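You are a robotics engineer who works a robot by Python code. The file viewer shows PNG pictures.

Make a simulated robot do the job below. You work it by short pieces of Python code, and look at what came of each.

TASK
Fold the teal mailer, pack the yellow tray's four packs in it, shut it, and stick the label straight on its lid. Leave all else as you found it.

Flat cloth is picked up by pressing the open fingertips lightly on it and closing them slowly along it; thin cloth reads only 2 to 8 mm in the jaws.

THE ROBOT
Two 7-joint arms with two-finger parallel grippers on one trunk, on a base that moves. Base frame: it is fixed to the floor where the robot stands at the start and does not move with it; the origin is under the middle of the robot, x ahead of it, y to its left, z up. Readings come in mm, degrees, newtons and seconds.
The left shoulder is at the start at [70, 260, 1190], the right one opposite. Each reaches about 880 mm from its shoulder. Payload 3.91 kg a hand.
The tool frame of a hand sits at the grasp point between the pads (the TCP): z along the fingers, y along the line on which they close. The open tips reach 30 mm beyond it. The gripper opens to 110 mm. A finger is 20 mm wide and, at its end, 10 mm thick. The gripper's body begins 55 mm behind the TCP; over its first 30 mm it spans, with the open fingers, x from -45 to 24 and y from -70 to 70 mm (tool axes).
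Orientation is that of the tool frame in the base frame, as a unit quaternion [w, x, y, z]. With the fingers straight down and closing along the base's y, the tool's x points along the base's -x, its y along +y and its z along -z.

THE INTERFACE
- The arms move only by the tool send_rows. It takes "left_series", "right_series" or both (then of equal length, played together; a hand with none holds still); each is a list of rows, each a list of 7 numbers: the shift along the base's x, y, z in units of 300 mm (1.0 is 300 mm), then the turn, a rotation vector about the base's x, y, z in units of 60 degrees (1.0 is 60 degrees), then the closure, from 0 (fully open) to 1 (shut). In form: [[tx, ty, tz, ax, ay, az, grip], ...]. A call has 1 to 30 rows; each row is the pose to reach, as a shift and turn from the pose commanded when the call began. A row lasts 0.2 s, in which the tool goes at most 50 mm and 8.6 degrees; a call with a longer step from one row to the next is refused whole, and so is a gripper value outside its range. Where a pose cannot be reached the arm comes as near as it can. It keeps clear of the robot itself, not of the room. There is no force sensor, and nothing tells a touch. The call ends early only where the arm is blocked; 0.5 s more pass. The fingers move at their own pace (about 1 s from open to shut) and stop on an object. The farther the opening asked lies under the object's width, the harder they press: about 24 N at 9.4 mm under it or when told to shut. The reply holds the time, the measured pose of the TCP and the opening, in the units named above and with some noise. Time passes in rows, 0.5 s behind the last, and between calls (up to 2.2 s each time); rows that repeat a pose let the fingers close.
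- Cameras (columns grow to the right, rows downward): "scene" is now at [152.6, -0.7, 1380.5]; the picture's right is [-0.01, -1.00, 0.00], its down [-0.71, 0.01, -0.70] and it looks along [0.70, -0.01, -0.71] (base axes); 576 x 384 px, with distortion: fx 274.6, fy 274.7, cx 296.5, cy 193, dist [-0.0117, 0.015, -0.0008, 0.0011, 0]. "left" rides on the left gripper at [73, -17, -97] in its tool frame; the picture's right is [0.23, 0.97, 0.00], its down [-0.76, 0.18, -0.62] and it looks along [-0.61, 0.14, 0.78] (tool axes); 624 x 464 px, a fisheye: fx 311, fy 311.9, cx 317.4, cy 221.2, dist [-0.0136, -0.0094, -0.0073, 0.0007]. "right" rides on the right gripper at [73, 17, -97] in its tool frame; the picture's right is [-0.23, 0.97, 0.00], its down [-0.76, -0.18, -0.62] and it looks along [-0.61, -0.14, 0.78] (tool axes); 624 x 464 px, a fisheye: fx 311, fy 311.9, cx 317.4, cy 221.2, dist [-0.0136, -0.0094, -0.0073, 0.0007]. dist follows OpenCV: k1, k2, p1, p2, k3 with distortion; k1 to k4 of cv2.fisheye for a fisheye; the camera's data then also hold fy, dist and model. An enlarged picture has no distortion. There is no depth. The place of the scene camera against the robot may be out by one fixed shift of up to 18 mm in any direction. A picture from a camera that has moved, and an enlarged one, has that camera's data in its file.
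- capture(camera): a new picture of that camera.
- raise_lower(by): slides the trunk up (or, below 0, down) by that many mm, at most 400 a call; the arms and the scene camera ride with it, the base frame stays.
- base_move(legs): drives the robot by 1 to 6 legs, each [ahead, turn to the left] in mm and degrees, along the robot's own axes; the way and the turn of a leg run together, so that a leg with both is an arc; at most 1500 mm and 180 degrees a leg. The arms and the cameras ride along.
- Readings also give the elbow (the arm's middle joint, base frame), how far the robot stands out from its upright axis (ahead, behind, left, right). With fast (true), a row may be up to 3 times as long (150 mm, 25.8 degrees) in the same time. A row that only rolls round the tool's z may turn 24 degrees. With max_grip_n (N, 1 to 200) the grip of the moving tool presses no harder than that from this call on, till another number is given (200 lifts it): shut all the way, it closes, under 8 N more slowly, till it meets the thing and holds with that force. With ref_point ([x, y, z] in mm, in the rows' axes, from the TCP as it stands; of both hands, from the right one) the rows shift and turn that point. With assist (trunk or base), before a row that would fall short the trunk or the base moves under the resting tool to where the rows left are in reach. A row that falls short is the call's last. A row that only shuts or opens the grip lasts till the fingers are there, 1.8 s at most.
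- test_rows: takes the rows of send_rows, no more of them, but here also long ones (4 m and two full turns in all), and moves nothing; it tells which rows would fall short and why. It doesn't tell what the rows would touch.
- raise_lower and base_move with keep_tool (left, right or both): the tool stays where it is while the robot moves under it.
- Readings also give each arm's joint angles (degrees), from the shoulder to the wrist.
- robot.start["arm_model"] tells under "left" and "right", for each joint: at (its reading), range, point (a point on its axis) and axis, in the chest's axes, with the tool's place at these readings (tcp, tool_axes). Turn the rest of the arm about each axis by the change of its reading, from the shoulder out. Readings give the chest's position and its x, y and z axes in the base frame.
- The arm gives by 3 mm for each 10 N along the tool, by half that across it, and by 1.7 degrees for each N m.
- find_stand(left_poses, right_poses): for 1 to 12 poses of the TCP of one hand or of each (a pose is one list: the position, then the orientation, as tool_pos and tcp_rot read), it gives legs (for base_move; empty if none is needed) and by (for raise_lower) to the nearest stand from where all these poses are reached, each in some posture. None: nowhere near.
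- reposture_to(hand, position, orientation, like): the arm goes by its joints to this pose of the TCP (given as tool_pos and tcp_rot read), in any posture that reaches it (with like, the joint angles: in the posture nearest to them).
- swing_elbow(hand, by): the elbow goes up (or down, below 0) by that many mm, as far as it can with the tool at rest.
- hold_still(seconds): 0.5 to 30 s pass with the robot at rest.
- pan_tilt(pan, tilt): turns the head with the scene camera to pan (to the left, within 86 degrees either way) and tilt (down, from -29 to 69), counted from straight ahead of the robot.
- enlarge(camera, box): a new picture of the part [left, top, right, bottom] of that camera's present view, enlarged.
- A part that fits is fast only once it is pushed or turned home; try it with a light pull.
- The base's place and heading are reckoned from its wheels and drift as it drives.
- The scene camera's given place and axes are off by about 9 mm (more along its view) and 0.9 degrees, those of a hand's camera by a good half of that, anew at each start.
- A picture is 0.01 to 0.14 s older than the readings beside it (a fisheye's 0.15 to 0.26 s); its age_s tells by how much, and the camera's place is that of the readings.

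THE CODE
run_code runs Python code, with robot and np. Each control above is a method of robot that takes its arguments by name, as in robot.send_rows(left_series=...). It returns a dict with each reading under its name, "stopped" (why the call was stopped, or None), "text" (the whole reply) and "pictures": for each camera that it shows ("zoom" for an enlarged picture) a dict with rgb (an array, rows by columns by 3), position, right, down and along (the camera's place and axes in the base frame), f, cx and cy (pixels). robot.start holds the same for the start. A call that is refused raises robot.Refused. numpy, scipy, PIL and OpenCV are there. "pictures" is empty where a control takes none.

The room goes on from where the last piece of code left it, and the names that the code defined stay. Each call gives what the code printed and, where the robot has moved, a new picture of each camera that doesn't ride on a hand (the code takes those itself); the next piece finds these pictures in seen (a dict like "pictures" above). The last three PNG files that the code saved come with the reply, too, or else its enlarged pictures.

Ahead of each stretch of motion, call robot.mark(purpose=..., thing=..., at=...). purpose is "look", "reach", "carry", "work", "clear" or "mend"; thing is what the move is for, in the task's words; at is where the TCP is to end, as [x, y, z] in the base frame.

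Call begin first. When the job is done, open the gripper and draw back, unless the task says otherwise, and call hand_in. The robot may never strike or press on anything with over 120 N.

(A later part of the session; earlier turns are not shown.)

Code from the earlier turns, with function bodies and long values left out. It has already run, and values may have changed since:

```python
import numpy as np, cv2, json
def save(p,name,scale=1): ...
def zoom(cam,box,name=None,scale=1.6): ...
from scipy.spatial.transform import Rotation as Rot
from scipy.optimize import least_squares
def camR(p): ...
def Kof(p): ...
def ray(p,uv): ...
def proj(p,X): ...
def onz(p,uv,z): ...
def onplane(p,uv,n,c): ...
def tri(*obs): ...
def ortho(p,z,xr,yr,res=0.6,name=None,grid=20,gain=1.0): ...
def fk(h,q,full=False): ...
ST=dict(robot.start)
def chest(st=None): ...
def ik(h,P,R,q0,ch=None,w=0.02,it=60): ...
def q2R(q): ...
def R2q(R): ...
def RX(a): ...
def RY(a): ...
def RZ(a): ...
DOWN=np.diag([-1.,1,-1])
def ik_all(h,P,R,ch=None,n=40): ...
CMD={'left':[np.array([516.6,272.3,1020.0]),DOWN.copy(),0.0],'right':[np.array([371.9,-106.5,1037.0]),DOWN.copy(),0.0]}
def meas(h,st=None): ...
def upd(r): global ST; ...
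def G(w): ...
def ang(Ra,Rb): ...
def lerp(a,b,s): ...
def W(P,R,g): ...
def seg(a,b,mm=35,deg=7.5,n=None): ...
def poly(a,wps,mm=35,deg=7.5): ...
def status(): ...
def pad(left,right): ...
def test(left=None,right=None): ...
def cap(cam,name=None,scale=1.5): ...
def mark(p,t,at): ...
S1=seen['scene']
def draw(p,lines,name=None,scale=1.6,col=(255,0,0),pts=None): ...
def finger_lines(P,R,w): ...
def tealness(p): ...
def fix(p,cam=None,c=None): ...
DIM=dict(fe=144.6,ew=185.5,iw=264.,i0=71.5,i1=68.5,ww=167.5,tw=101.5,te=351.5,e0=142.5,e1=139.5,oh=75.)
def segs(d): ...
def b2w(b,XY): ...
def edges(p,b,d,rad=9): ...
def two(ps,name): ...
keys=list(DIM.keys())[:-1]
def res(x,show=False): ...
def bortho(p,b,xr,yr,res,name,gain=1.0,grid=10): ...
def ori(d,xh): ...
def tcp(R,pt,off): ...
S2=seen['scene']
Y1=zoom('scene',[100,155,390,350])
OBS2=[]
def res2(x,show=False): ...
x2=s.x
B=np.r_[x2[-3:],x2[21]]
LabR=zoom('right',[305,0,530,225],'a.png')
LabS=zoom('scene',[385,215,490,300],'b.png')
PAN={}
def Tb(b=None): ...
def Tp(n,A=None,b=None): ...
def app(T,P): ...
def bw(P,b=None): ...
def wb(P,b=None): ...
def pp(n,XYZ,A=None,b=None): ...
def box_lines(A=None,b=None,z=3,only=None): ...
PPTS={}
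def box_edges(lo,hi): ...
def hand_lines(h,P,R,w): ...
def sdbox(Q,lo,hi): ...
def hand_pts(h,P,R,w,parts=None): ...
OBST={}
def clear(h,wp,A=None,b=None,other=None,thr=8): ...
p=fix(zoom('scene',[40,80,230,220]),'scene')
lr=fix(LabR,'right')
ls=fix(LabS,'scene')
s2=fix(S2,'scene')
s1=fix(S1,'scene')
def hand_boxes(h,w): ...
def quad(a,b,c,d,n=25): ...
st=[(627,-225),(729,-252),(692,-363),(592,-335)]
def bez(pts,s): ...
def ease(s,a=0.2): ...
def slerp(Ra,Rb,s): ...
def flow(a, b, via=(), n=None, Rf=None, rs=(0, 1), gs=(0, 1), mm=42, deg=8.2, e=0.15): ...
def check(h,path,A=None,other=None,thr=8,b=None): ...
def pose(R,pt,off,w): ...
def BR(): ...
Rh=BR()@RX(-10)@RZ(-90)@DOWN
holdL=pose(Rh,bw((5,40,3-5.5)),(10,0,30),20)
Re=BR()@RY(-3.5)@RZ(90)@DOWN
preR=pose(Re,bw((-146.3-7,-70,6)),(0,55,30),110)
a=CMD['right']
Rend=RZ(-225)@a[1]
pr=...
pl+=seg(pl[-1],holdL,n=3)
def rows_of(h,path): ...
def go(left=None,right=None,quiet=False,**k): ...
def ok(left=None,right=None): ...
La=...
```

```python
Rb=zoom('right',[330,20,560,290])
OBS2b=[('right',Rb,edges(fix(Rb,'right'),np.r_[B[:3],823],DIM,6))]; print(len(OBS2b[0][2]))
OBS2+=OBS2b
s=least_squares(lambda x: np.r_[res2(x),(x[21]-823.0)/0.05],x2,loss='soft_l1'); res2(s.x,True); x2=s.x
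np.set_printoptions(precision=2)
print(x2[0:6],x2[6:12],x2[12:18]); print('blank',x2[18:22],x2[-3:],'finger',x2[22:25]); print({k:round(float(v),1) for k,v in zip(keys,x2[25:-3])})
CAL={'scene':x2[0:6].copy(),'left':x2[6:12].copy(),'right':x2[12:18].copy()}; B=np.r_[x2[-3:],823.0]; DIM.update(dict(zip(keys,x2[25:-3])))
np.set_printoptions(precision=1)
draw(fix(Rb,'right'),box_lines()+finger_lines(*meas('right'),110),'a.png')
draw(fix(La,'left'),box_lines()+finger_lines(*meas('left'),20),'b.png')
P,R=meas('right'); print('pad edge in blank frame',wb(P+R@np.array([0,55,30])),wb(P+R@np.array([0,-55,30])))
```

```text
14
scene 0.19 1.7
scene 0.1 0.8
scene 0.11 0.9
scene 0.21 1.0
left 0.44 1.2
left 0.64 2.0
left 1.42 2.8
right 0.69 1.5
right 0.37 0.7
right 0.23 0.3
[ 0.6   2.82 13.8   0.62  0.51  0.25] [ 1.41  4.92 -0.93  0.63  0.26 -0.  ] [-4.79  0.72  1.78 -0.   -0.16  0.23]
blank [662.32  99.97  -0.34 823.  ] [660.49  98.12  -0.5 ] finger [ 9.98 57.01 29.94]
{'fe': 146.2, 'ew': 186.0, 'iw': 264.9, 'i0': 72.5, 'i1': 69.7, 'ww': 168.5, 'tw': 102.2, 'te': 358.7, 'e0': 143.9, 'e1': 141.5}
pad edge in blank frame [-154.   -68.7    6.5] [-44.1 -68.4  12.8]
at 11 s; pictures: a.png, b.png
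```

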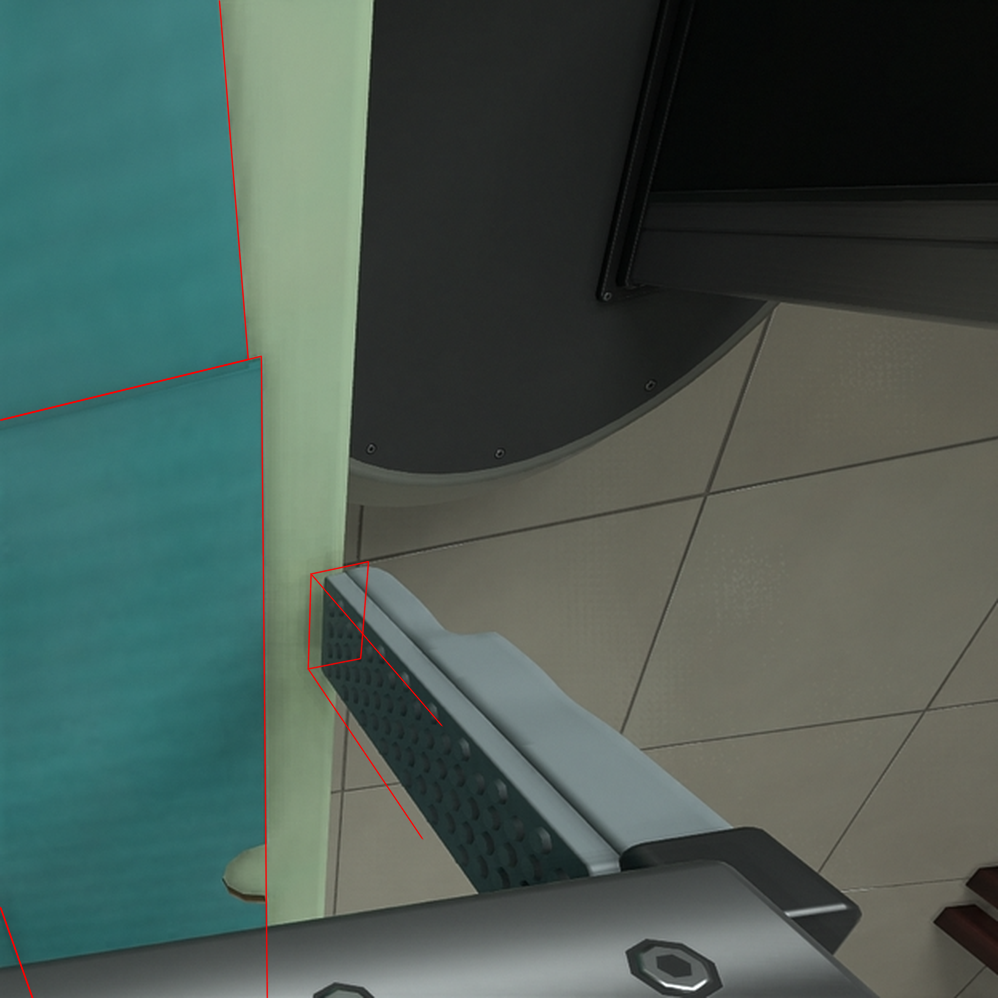

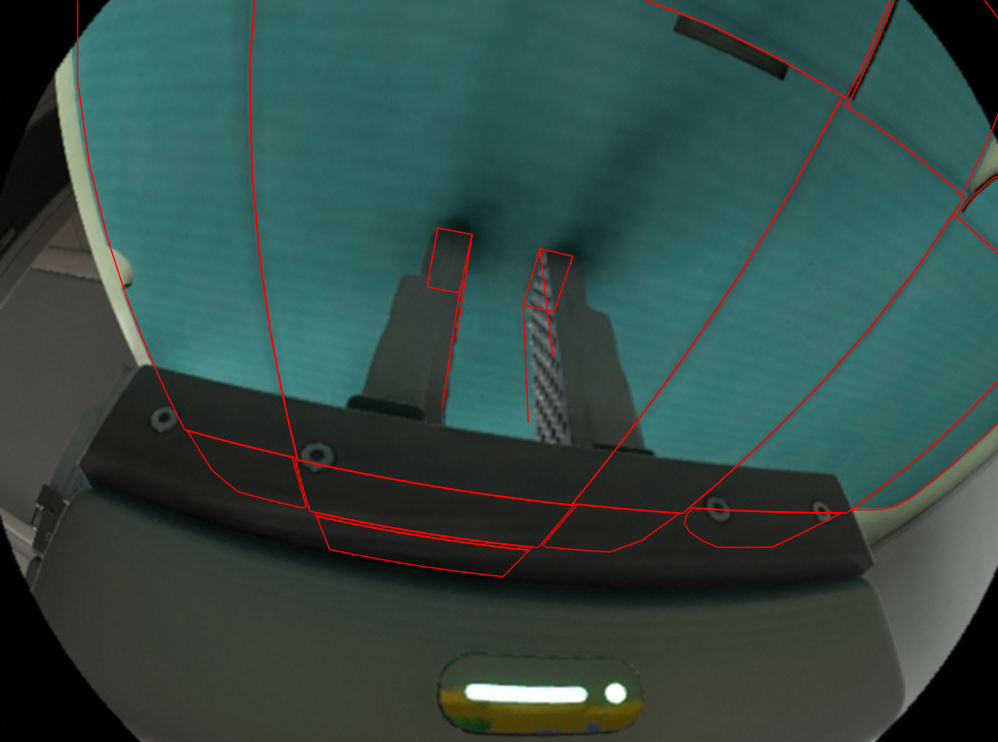

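```python
def rebase(h):
    P,R=meas(h); CMD[h][0]=P; CMD[h][1]=R
rebase('right')
def fw(th,rad,lean,Y=-69,w=110,z0=0.5):
    t=np.radians(th)
    return pose(BR()@RY(-lean)@RZ(90)@DOWN,bw((-75.5-rad*np.cos(t),Y,z0+rad*np.sin(t))),(0,w/2,30),w)
pr=[fw(0,76,3.5,z0=1.5),fw(0,72,3.5),fw(0,66.8,3.5),fw(0,66.8,3.5)]+[fw(t,66.8,3.5+t*0.4) for t in(2.5,6,11,17,23,30)]
check('right',pr,other=CMD['left'])
if ok(right=pr):
    mark('work','teal mailer: fold the front wall up',pr[-1][0])
    go(right=pr); Ra=cap('right','a.png'); La=cap('left','b.png')
```

```text
right near: {'tip+/front': (-2.7, 2), 'tip+/table': (-0.1, 1), 'tip-/base': (4.3, 2), 'tip-/table': (7.2, 1)}
every row is in reach
left P [664.5 134.5 852.9] err [-1.8  1.   4.9] rot err [-0.1 -0.2 -0.2] w 20.2 q [99, 23, -120, 111, -52, -1, 84]
right P [570.9  29.1 897.5] err [-0.6 -0.8 -0. ] rot err [ 0.2 -0.  -0.1] w 110.0 q [105, -14, -111, 118, -72, -10, 131]
chest [192.8, 0.3, 1184.4] t 13.2
at 13 s; pictures: scene, a.png, b.png
```

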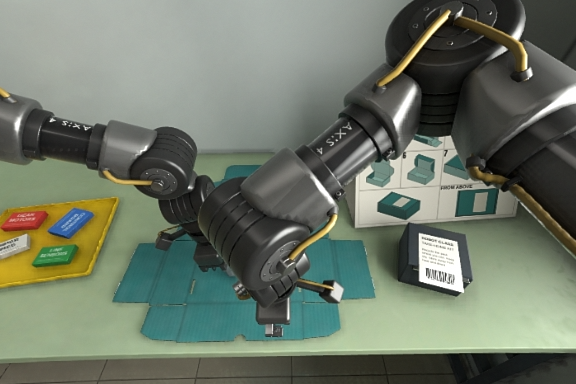

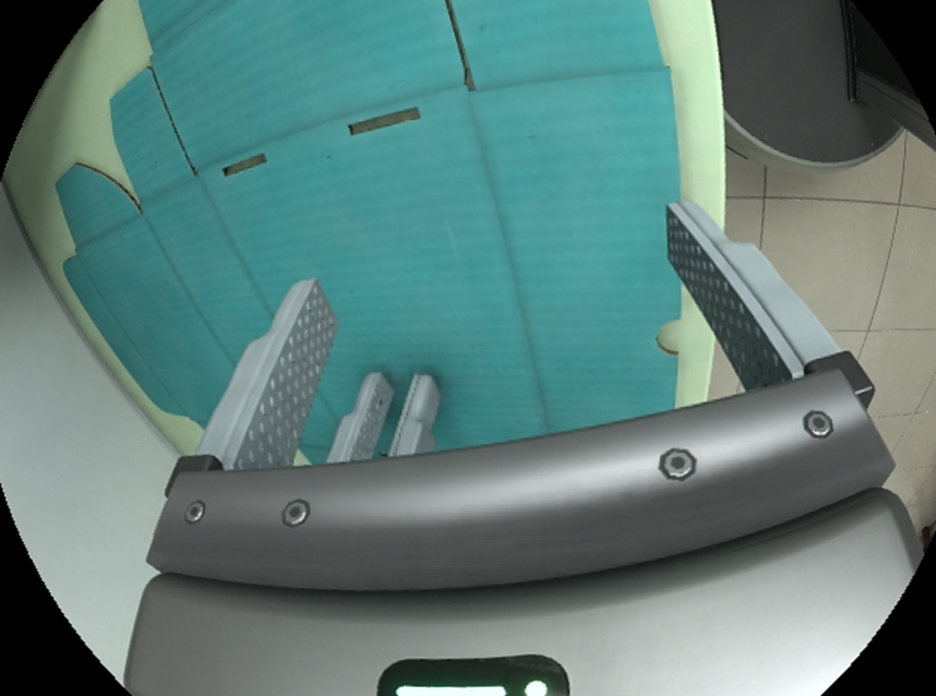

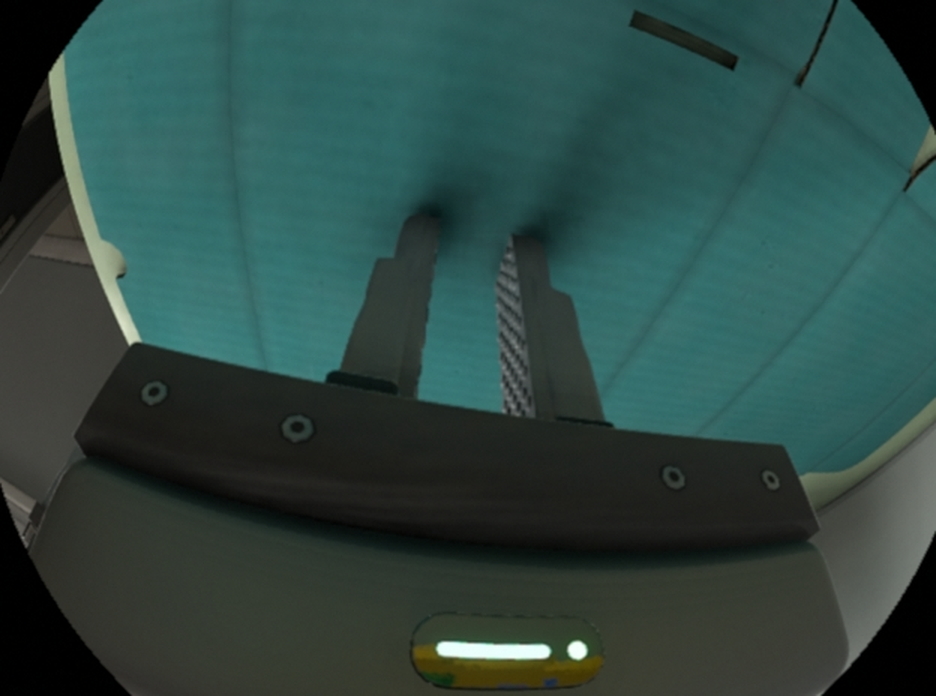

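```python
def fitblank(views,b0,fixz=True,skip=()):
    O=[(fix(p,c),[(k,u) for k,u in edges(fix(p,c),b0,DIM,8) if k not in skip]) for c,p in views]; S=segs(DIM); O=[o for o in O if o[1]]
    def f(v):
        b=np.r_[v[:3],b0[3] if fixz else v[3]]; out=[]
        for q,e in O:
            ks=np.array([k for k,_ in e]); P=onz(q,[u for _,u in e],b[3]); A=b2w(b,S[ks,0]);Bq=b2w(b,S[ks,1]); t=(Bq-A)/np.linalg.norm(Bq-A,axis=1,keepdims=True)
            out.append(np.cross(t,P-A)[:,2])
        return np.concatenate(out)
    s=least_squares(f,b0[:3] if fixz else b0,loss='soft_l1'); print('fit',np.round(s.x,2),'n',len(s.fun),'med',np.median(np.abs(s.fun)).round(2))
    return np.r_[s.x[:3],b0[3] if fixz else s.x[3]]
Ya=zoom('scene',[105,215,255,350]); Yb=zoom('scene',[235,215,385,350])
b1=fitblank([('scene',Ya),('scene',Yb)],B,skip=(0,1,2,11,12,13)); print(B)
Rb=zoom('right',[250,0,520,290]); Lb=zoom('left',[20,20,330,260])
draw(fix(Rb,'right'),box_lines(b=b1)+finger_lines(*meas('right'),110),'a.png')
draw(fix(Lb,'left'),box_lines(b=b1)+finger_lines(*meas('left'),20),'b.png')
Yc=zoom('scene',[135,290,225,350]); draw(fix(Yc,'scene'),box_lines(b=b1),'c.png')
for i in range(5):
    p=cap('left'); print(p['position'],end=' ')
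```

```text
fit [662.6  98.1   0.1] n 42 med 0.14
[660.5  98.1  -0.5 823. ]
[648.6 222.4 938.1] [648.6 222.4 938.1] [648.6 222.4 938.1] [648.6 222.4 938.1] [648.6 222.4 938.1]
at 13 s; pictures: a.png, b.png, c.png
```

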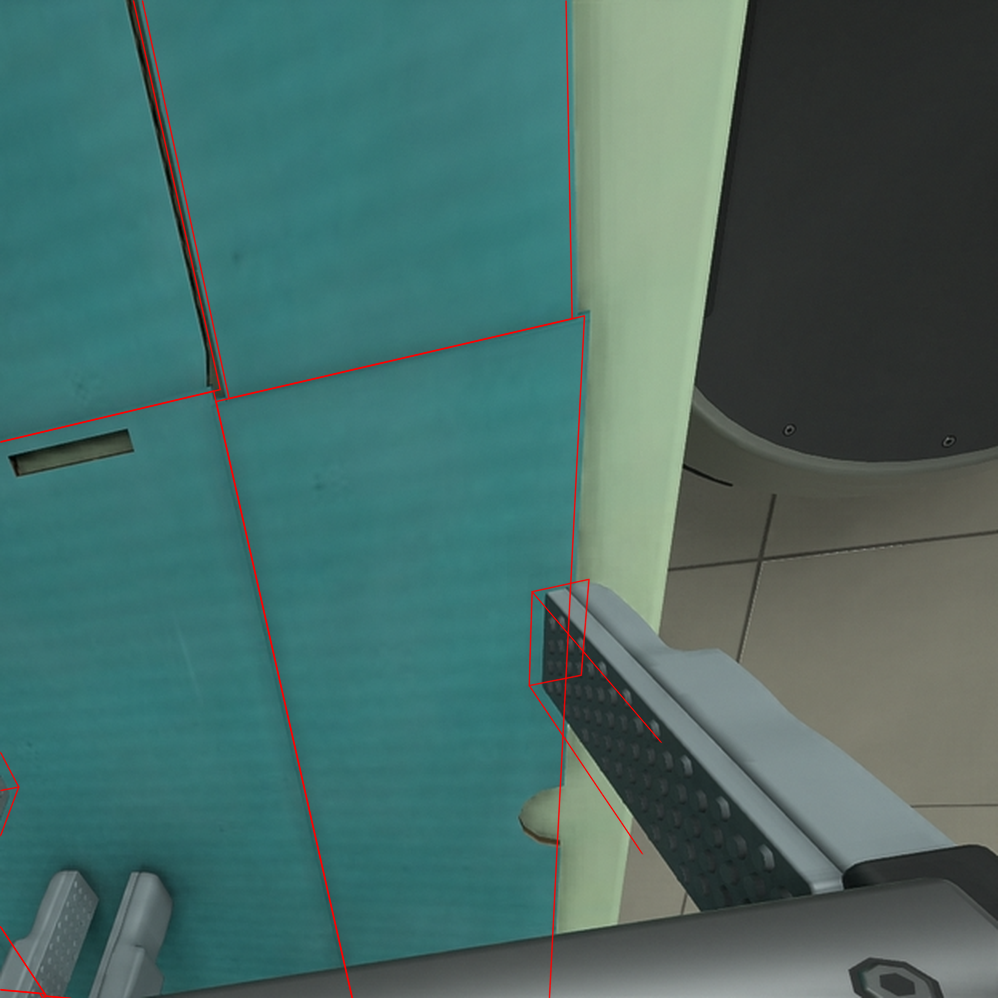

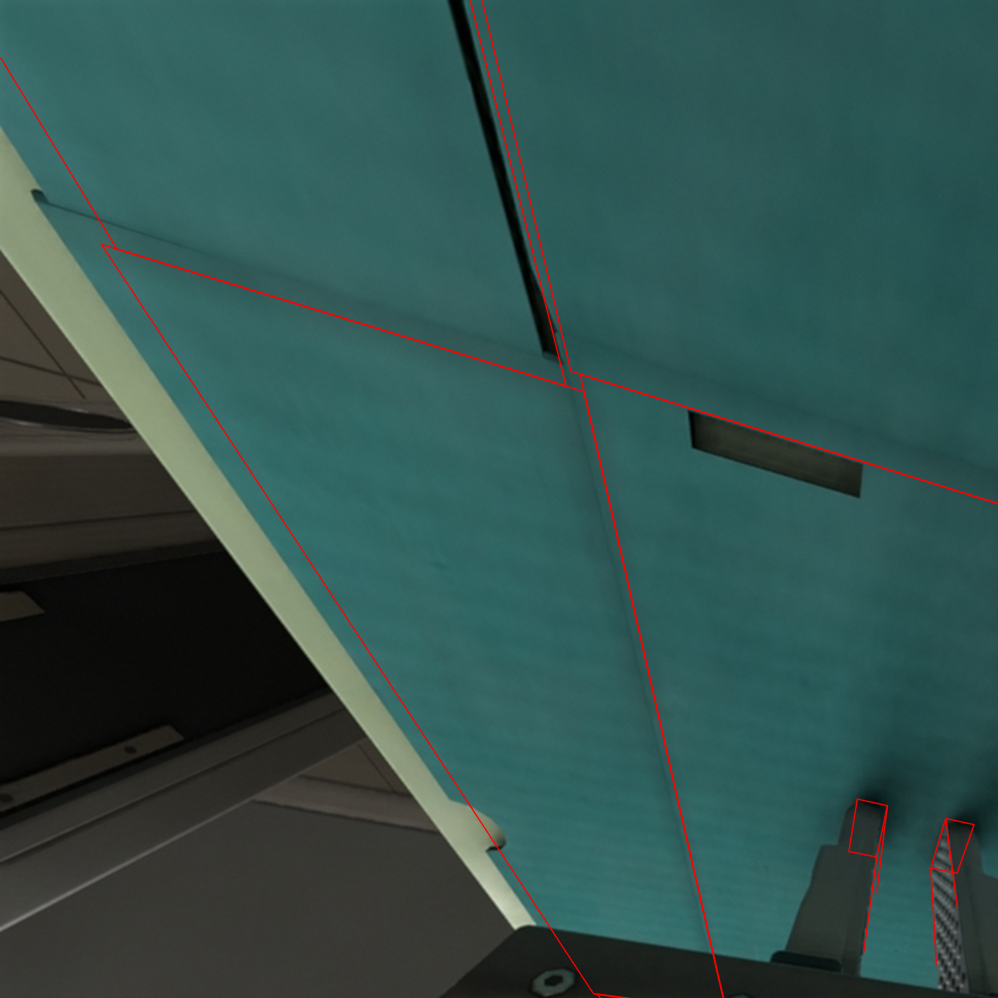

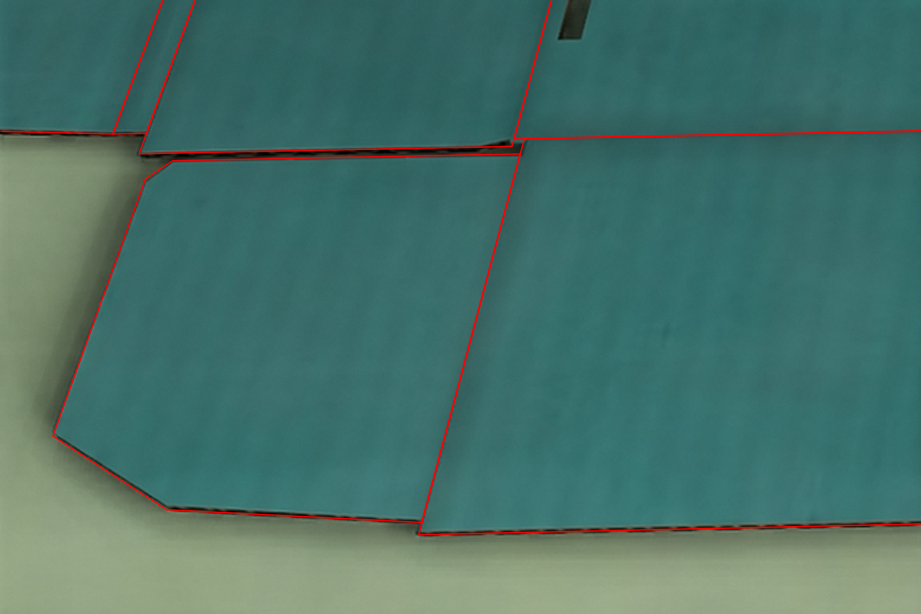

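```python
lb=fix(Lb,'left'); yc=fix(Yc,'scene'); rb=fix(Rb,'right')
for a,c in [((33,190),(419,534)),((543,352),(521,155))]:
    X,e=tri((lb,np.array(a)/1.6),(yc,np.array(c)/1.6)); print(wb(X,b1),e)
print(wb(onz(lb,np.array([(543,352),(692,409),(863,463),(860,497),(691,447)])/1.6,823),b1))
zoom('left',[20,20,130,200],'a.png'); zoom('right',[400,230,480,290],'b.png'); zoom('scene',[270,310,350,355],'c.png')
r=robot.hold_still(seconds=0.5); upd(r); status()
```

```text
[-147.4  116.4    5.2] [2.4, 2.4]
[-79.7 116.4   3.4] [2.0, 2.0]
[[-80.9 118.2   3. ]
 [-56.4 116.9   3. ]
 [-24.9 116.8   3. ]
 [-24.9 112.    3. ]
 [-57.4 111.9   3. ]]
left P [664.5 134.5 852.9] err [-1.8  1.   4.9] rot err [-0.1 -0.2 -0.2] w 20.2 q [99, 23, -120, 111, -52, -1, 84]
right P [571.   29.1 897.4] err [-0.5 -0.8 -0.1] rot err [ 0.2  0.1 -0. ] w 110.0 q [105, -14, -111, 118, -72, -10, 131]
chest [192.7, 0.2, 1184.4] t 13.7
at 14 s; pictures: scene, a.png, b.png, c.png
```

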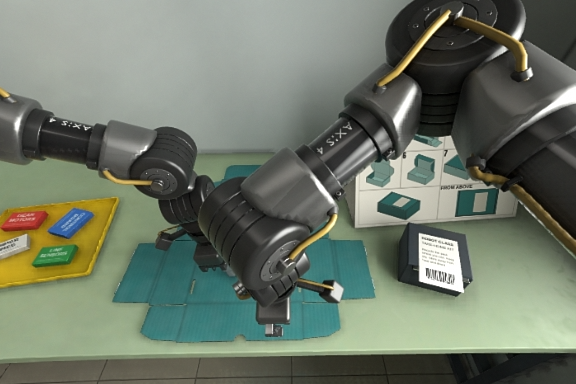

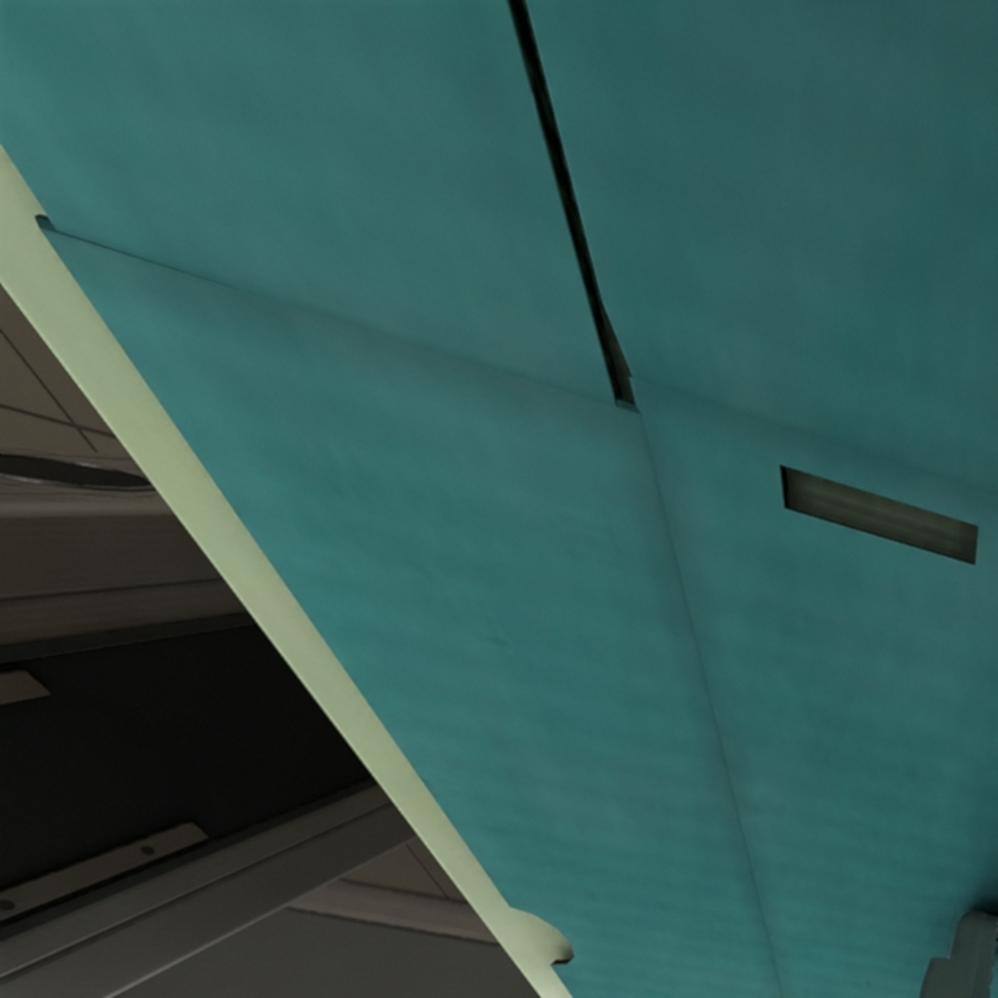

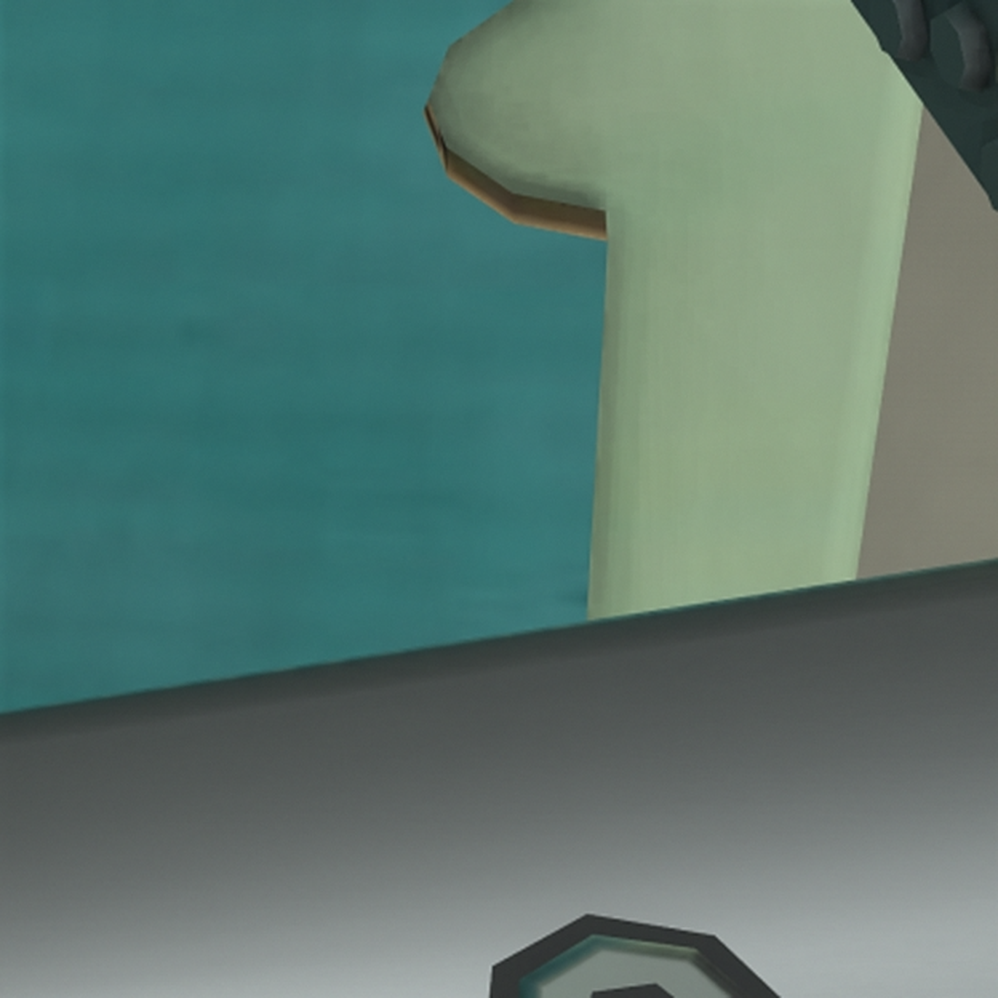

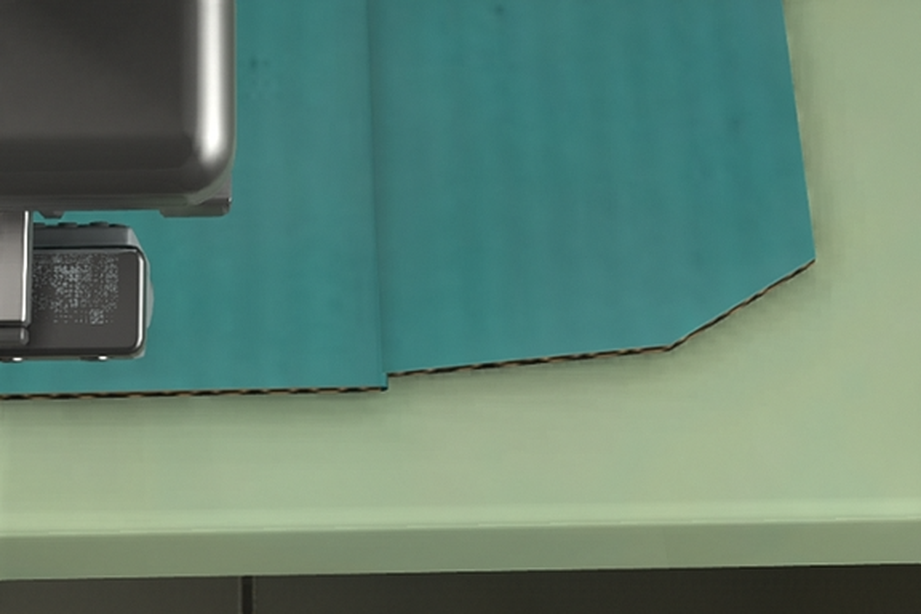

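```python
B=b1.copy(); rebase('right')
def padpos(h,sy,w=None):
    P,R=meas(h); w=ST[h+'_width'] if w is None else w; return wb(P+R@np.array([0,sy*w/2,30]))
mark('mend','teal mailer: take the front wall edge again',fw(0,75,3.5)[0])
t=fw(0,75,3.5,z0=-1.5)
pr=flow(CMD['right'],t,via=[t[0]+[-3,0,25]],n=5)
go(right=pr); print(padpos('right',1))
mark('work','teal mailer: fold the front wall up',fw(0,64,3.5)[0])
go(right=[fw(0,69,3.5,z0=-1.0),fw(0,64,3.5,z0=-0.8)]); print(padpos('right',1))
Rb=zoom('right',[400,100,520,230],'a.png')
Ya=zoom('scene',[105,215,255,350]); Yb=zoom('scene',[235,215,385,350]); b1=fitblank([('scene',Ya),('scene',Yb)],B,skip=(0,1,2,11,12,13))
```

```text
left P [664.5 134.5 852.9] err [-1.8  1.   4.9] rot err [ 0.  -0.1 -0.2] w 20.2 q [99, 23, -120, 111, -52, -1, 84]
right P [566.4  29.9 854.2] err [1.1 1.  2.4] rot err [-0.2  0.2 -0.1] w 109.8 q [97, -10, -113, 110, -67, -4, 118]
chest [192.9, -0.2, 1184.6] t 14.9
[-149.4  -68.     1.1]
left P [664.8 134.6 853.1] err [-1.5  1.1  5.1] rot err [ 0.  -0.3 -0.4] w 20.3 q [99, 23, -120, 111, -52, -1, 84]
right P [571.8  28.3 852. ] err [-4.5 -0.6 -0.5] rot err [-0.4  0.8  0.2] w 110.0 q [97, -9, -113, 108, -66, -3, 116]
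chest [191.6, 0.5, 1185.7] t 15.7
[-144.5  -70.1   -0.5]
fit [664.4  98.5   0.7] n 47 med 0.14
at 16 s; pictures: scene, a.png
```

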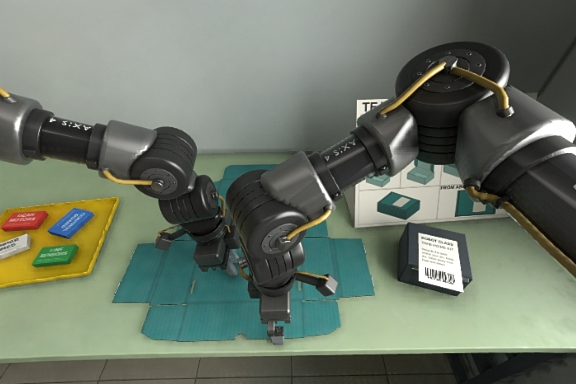

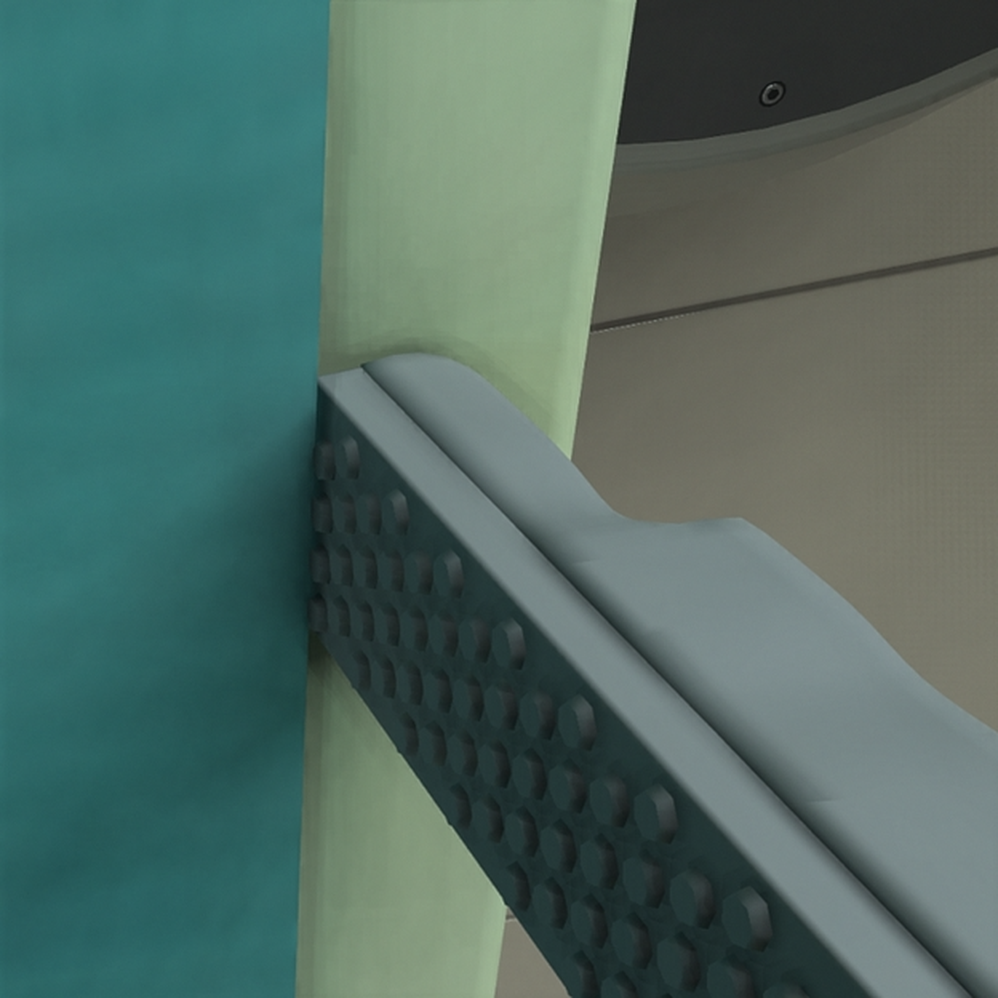

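```python
pr=[fw(t,64,3.5+t*0.4,z0=-0.8) for t in(2,5,8.5,12)]
go(right=pr); print(padpos('right',1))
Rb=zoom('right',[330,40,560,290],'a.png')
```

```text
left P [664.5 134.  854.5] err [-1.8  0.5  6.5] rot err [-0.1 -0.4 -0.5] w 20.2 q [98, 23, -120, 110, -52, -1, 84]
right P [574.7  29.4 870. ] err [-0.   0.5 -0.1] rot err [-0.2 -0.3 -0.1] w 110.0 q [100, -11, -113, 112, -68, -7, 121]
chest [192.7, 1.2, 1190.6] t 17.2
[-137.9  -68.6   12.1]
at 17 s; pictures: scene, a.png
```

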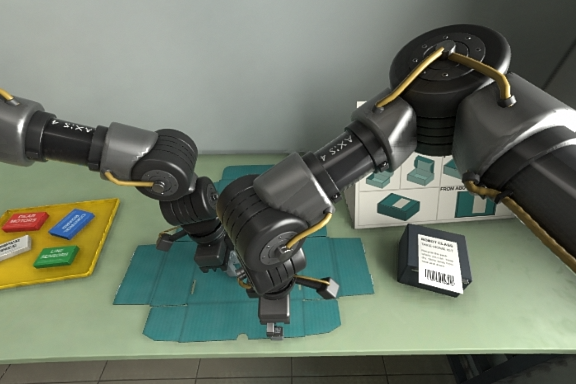

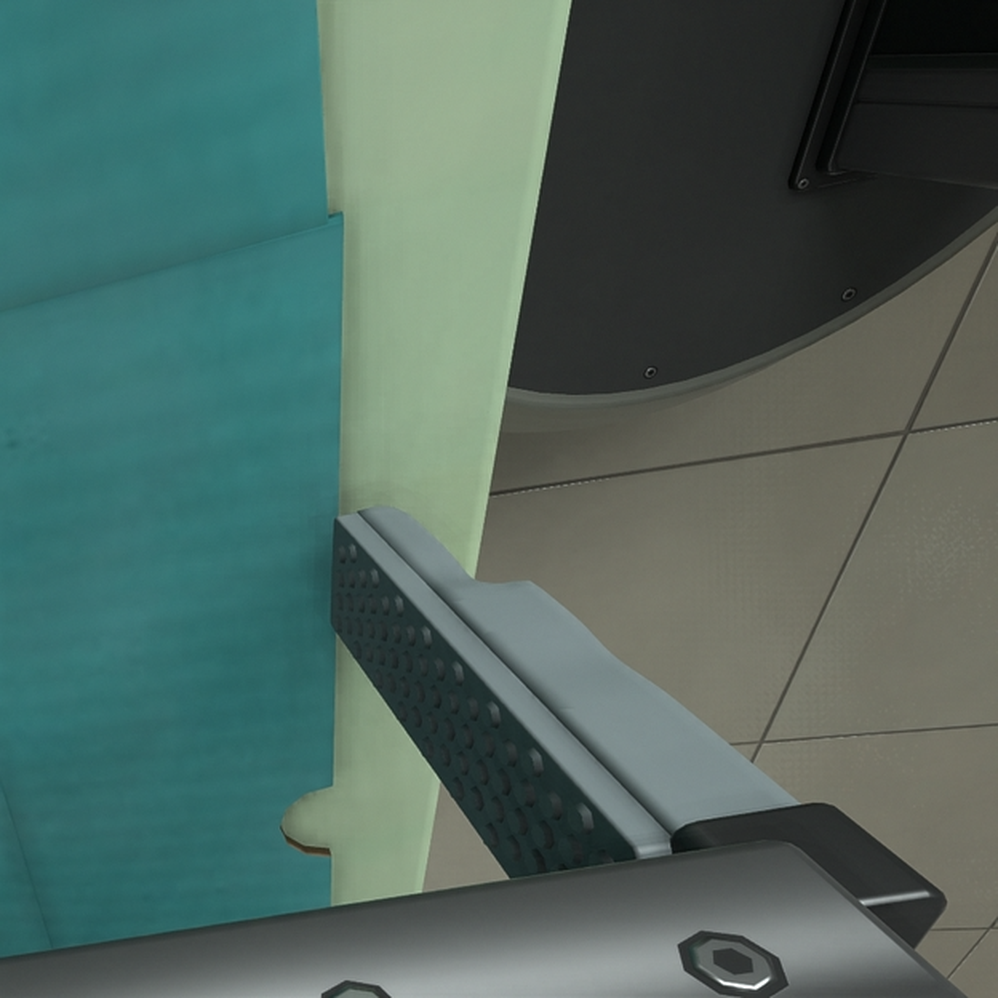

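```python
Ya=zoom('scene',[105,215,255,350]); Yb=zoom('scene',[235,215,385,350]); b2=fitblank([('scene',Ya),('scene',Yb)],b1,skip=(0,1,2,11,12,13))
print(ST['text'])
for h in('left','right'):
    c,C=chest(); p,r=fk(h,ST[h+'_joint angles']); print(h,C@p+c,meas(h)[0])
Lc=zoom('left',[240,110,400,230],'a.png'); draw(fix(Rb,'right'),box_lines(b=b2)+finger_lines(*meas('right'),110),'b.png');draw(fix(Ya,'scene'),box_lines(b=b2),'c.png');
```

```text
fit [666.8  99.    1.5] n 45 med 0.12
clock: 17.2
left_tool_pos: [664.5, 134.0, 854.5]
left_tcp_rot: [0.064, 0.71, 0.698, -0.06]
left_width: 20.2
left_joint angles: [98.3, 22.9, -120.0, 110.4, -52.2, -1.0, 84.0]
left_elbow: [622.1, 385.3, 1224.8]
right_tool_pos: [574.7, 29.4, 870.0]
right_tcp_rot: [-0.052, 0.706, -0.705, 0.054]
right_width: 110.0
right_joint angles: [99.6, -11.3, -113.1, 112.0, -68.0, -7.4, 121.3]
right_elbow: [624.6, -160.2, 1240.6]
right joints allow a turn about the tool's z of: [50.0, -260.0]
trunk travel left (down, up): [-698.0, 242.0]
robot x, y, heading: [195.8, 0.1, 0.0]
stands out: [528.0, 284.0, 457.0, 327.0]
chest position: [192.7, 1.2, 1190.6]
chest axes: [[1.0, -0.0012, 0.0009], [0.0012, 1.0, 0.0], [-0.0009, 0.0, 1.0]]
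head pan, tilt: [-0.5, 45.6]
left [665.1 133.7 855.6] [664.5 134.  854.5]
right [574.5  29.6 870.9] [574.7  29.4 870. ]
at 17 s; pictures: a.png, b.png, c.png
```

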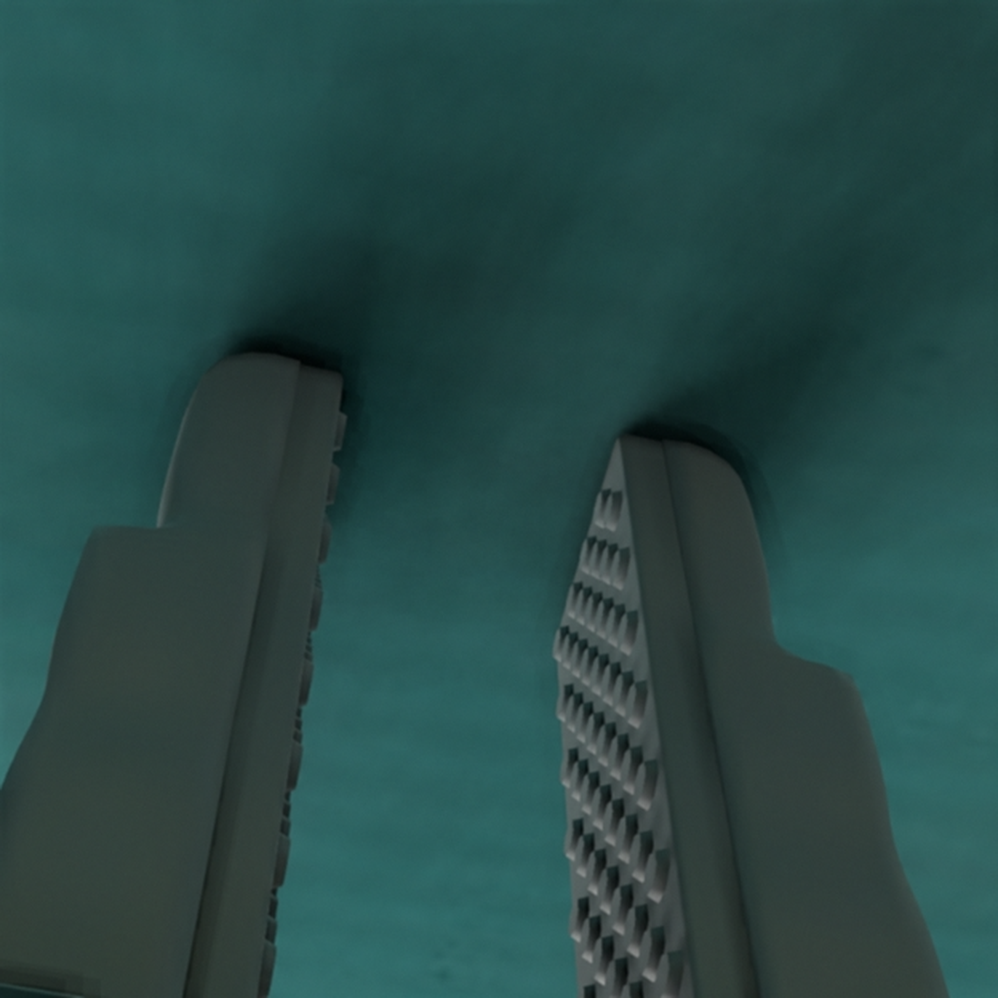

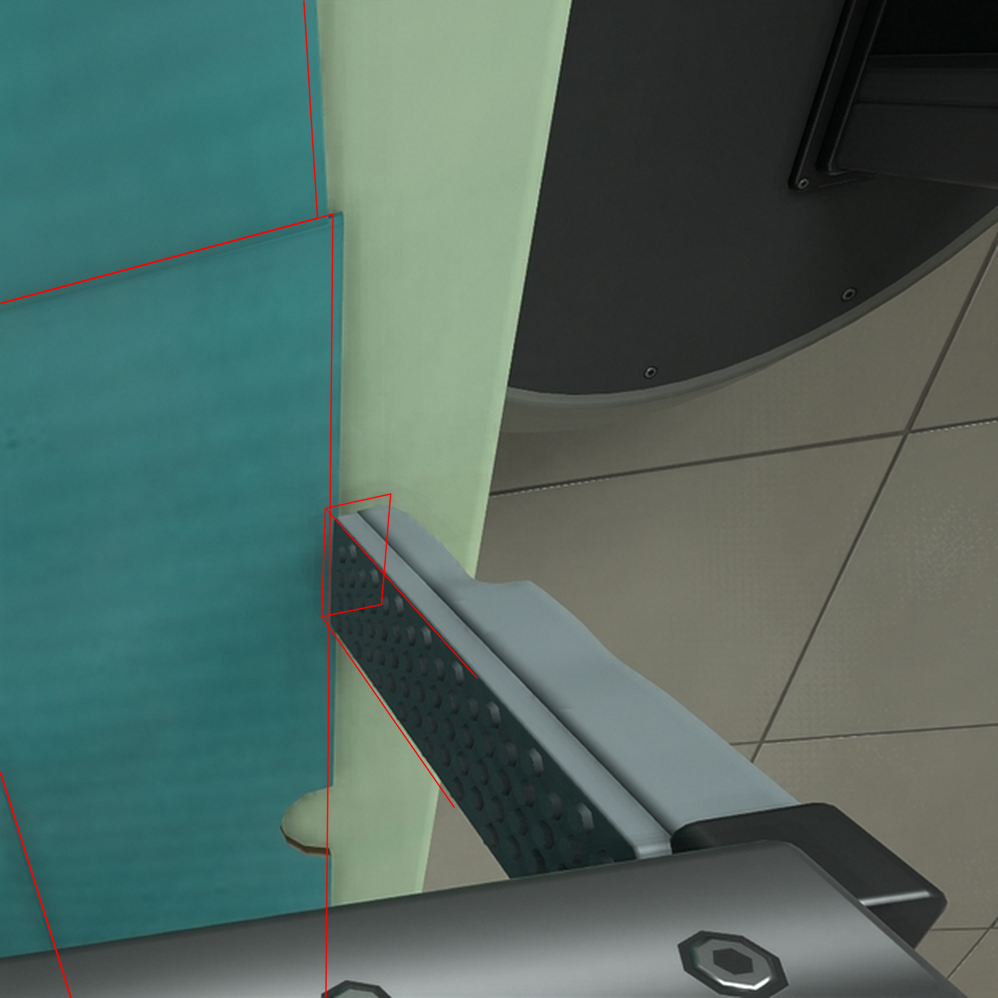

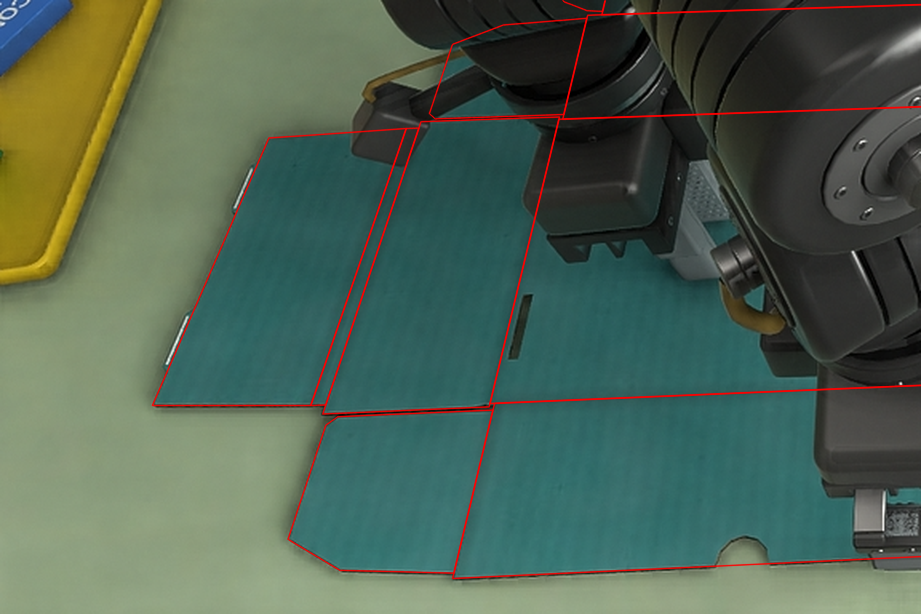

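```python
B=b2.copy()
offL=CMD['left'][0]-meas('left')[0]
mark('work','teal mailer: draw it over the table edge',(535,134,854))
r=robot.base_move(legs=[[-130,0]]); upd(r); print(r['text'])
Ya=zoom('scene',[105,215,255,350],'a.png'); Yb=zoom('scene',[235,215,385,350],'b.png')
Ra=cap('right','c.png')
```

```text
clock: 19.3
left_tool_pos: [621.5, 133.6, 855.3]
left_tcp_rot: [0.063, 0.71, 0.698, -0.06]
left_width: 19.4
left_joint angles: [98.6, 22.7, -119.7, 109.7, -52.6, -0.3, 83.7]
left_elbow: [575.7, 382.1, 1228.5]
right_tool_pos: [527.8, 29.9, 868.8]
right_tcp_rot: [0.051, -0.705, 0.705, -0.053]
right_width: 110.0
right_joint angles: [99.7, -11.2, -113.0, 112.0, -68.0, -7.4, 121.4]
right_elbow: [578.3, -160.3, 1239.5]
trunk travel left (down, up): [-699.0, 241.0]
robot x, y, heading: [143.0, 0.4, -0.2]
stands out: [533.0, 284.0, 456.0, 327.0]
chest position: [146.1, 2.6, 1189.0]
chest axes: [[1.0, -0.0025, -0.0011], [0.0025, 1.0, -0.0003], [0.0011, 0.0002, 1.0]]
head pan, tilt: [-0.5, 45.6]
stopped in leg 1: the robot was blocked; the commanded pose is now the measured one
at 19 s; pictures: scene, a.png, b.png, c.png
```

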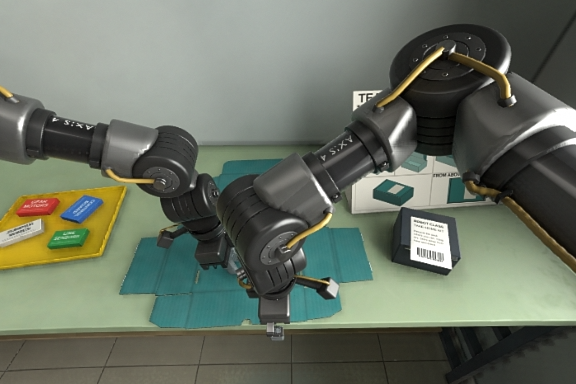

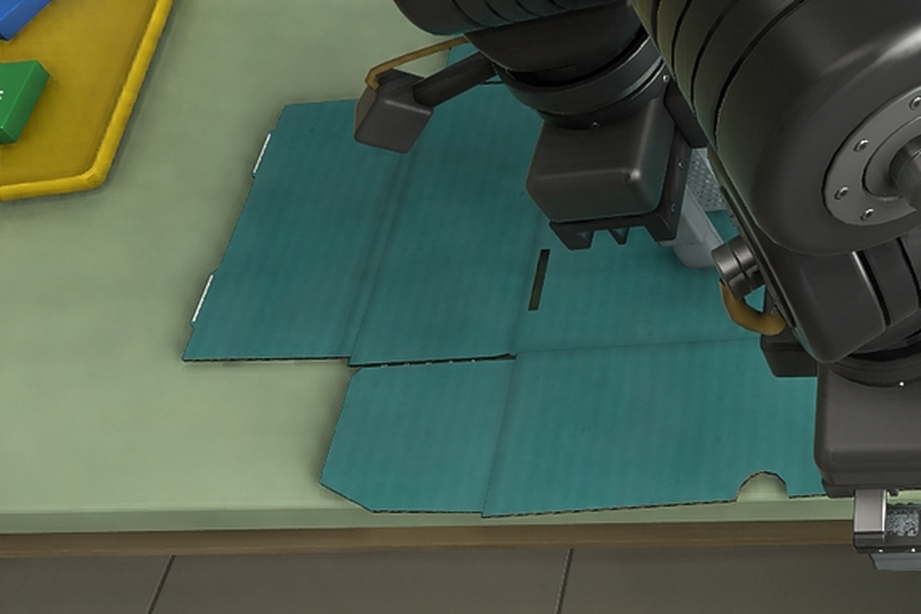

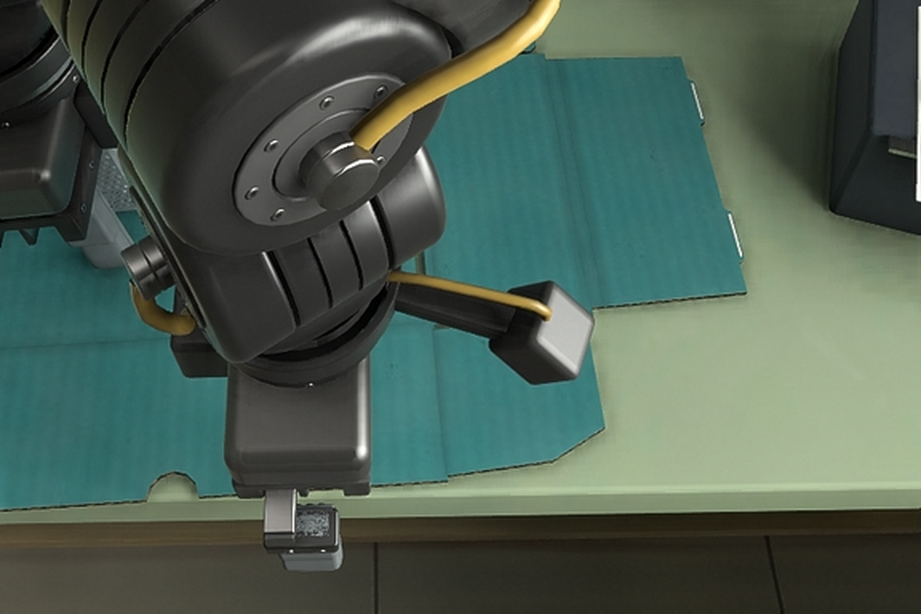

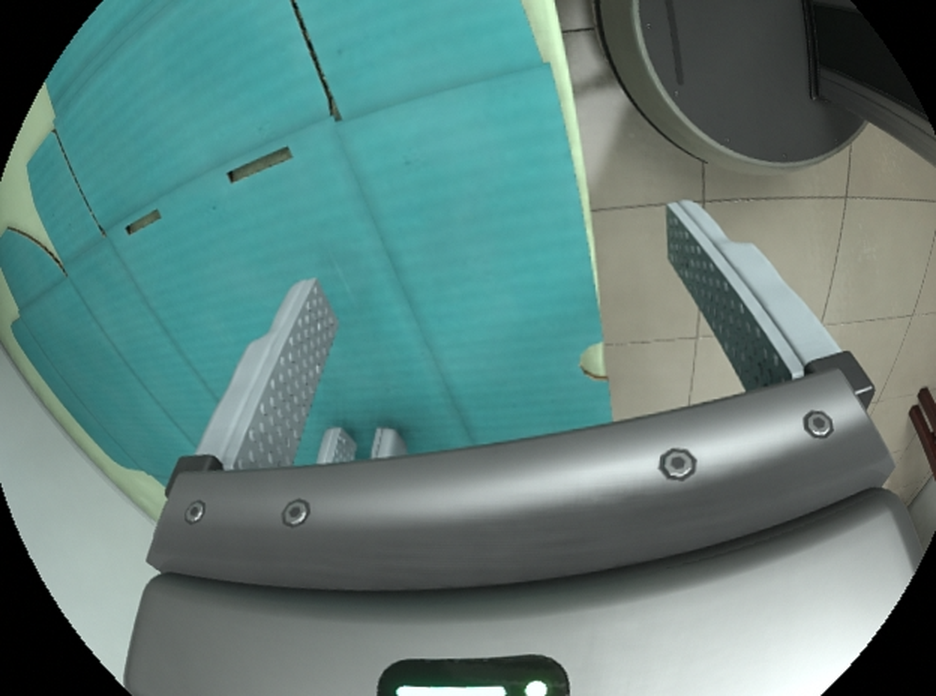

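```python
for h in('left','right'): rebase(h)
Ra2=zoom('right',[20,0,420,290])
b0=np.array([643,101,2.6,823.])
for _ in range(2): b0=fitblank([('scene',Ya),('scene',Yb)],b0)
B=b0.copy()
draw(fix(Ra2,'right'),box_lines(),'a.png'); draw(fix(Ya,'scene'),box_lines(),'b.png')
print('table top edge',onz(fix(Ya,'scene'),np.array([(20,513),(300,508)])/1.6,820),onz(fix(Yb,'scene'),np.array([(500,488),(900,481)])/1.6,820))
print('front face',onz(fix(Ya,'scene'),np.array([(20,534),(300,529)])/1.6,785))
print(padpos('left',1),padpos('left',-1),padpos('right',1))
```

```text
fit [644.5  96.4   2.5] n 80 med 0.13
fit [644.6  96.4   2.5] n 79 med 0.16
table top edge [[499.  397.6 820. ]
 [498.8 282.1 820. ]] [[ 500.8  -48.4  820. ]
 [ 500.5 -218.6  820. ]]
front face [[502.5 418.4 785. ]
 [502.3 296.9 785. ]]
[-11.9  32.4   5.8] [-31.2  33.6   5.7] [-169.5  -59.1   11.1]
at 19 s; pictures: a.png, b.png
```

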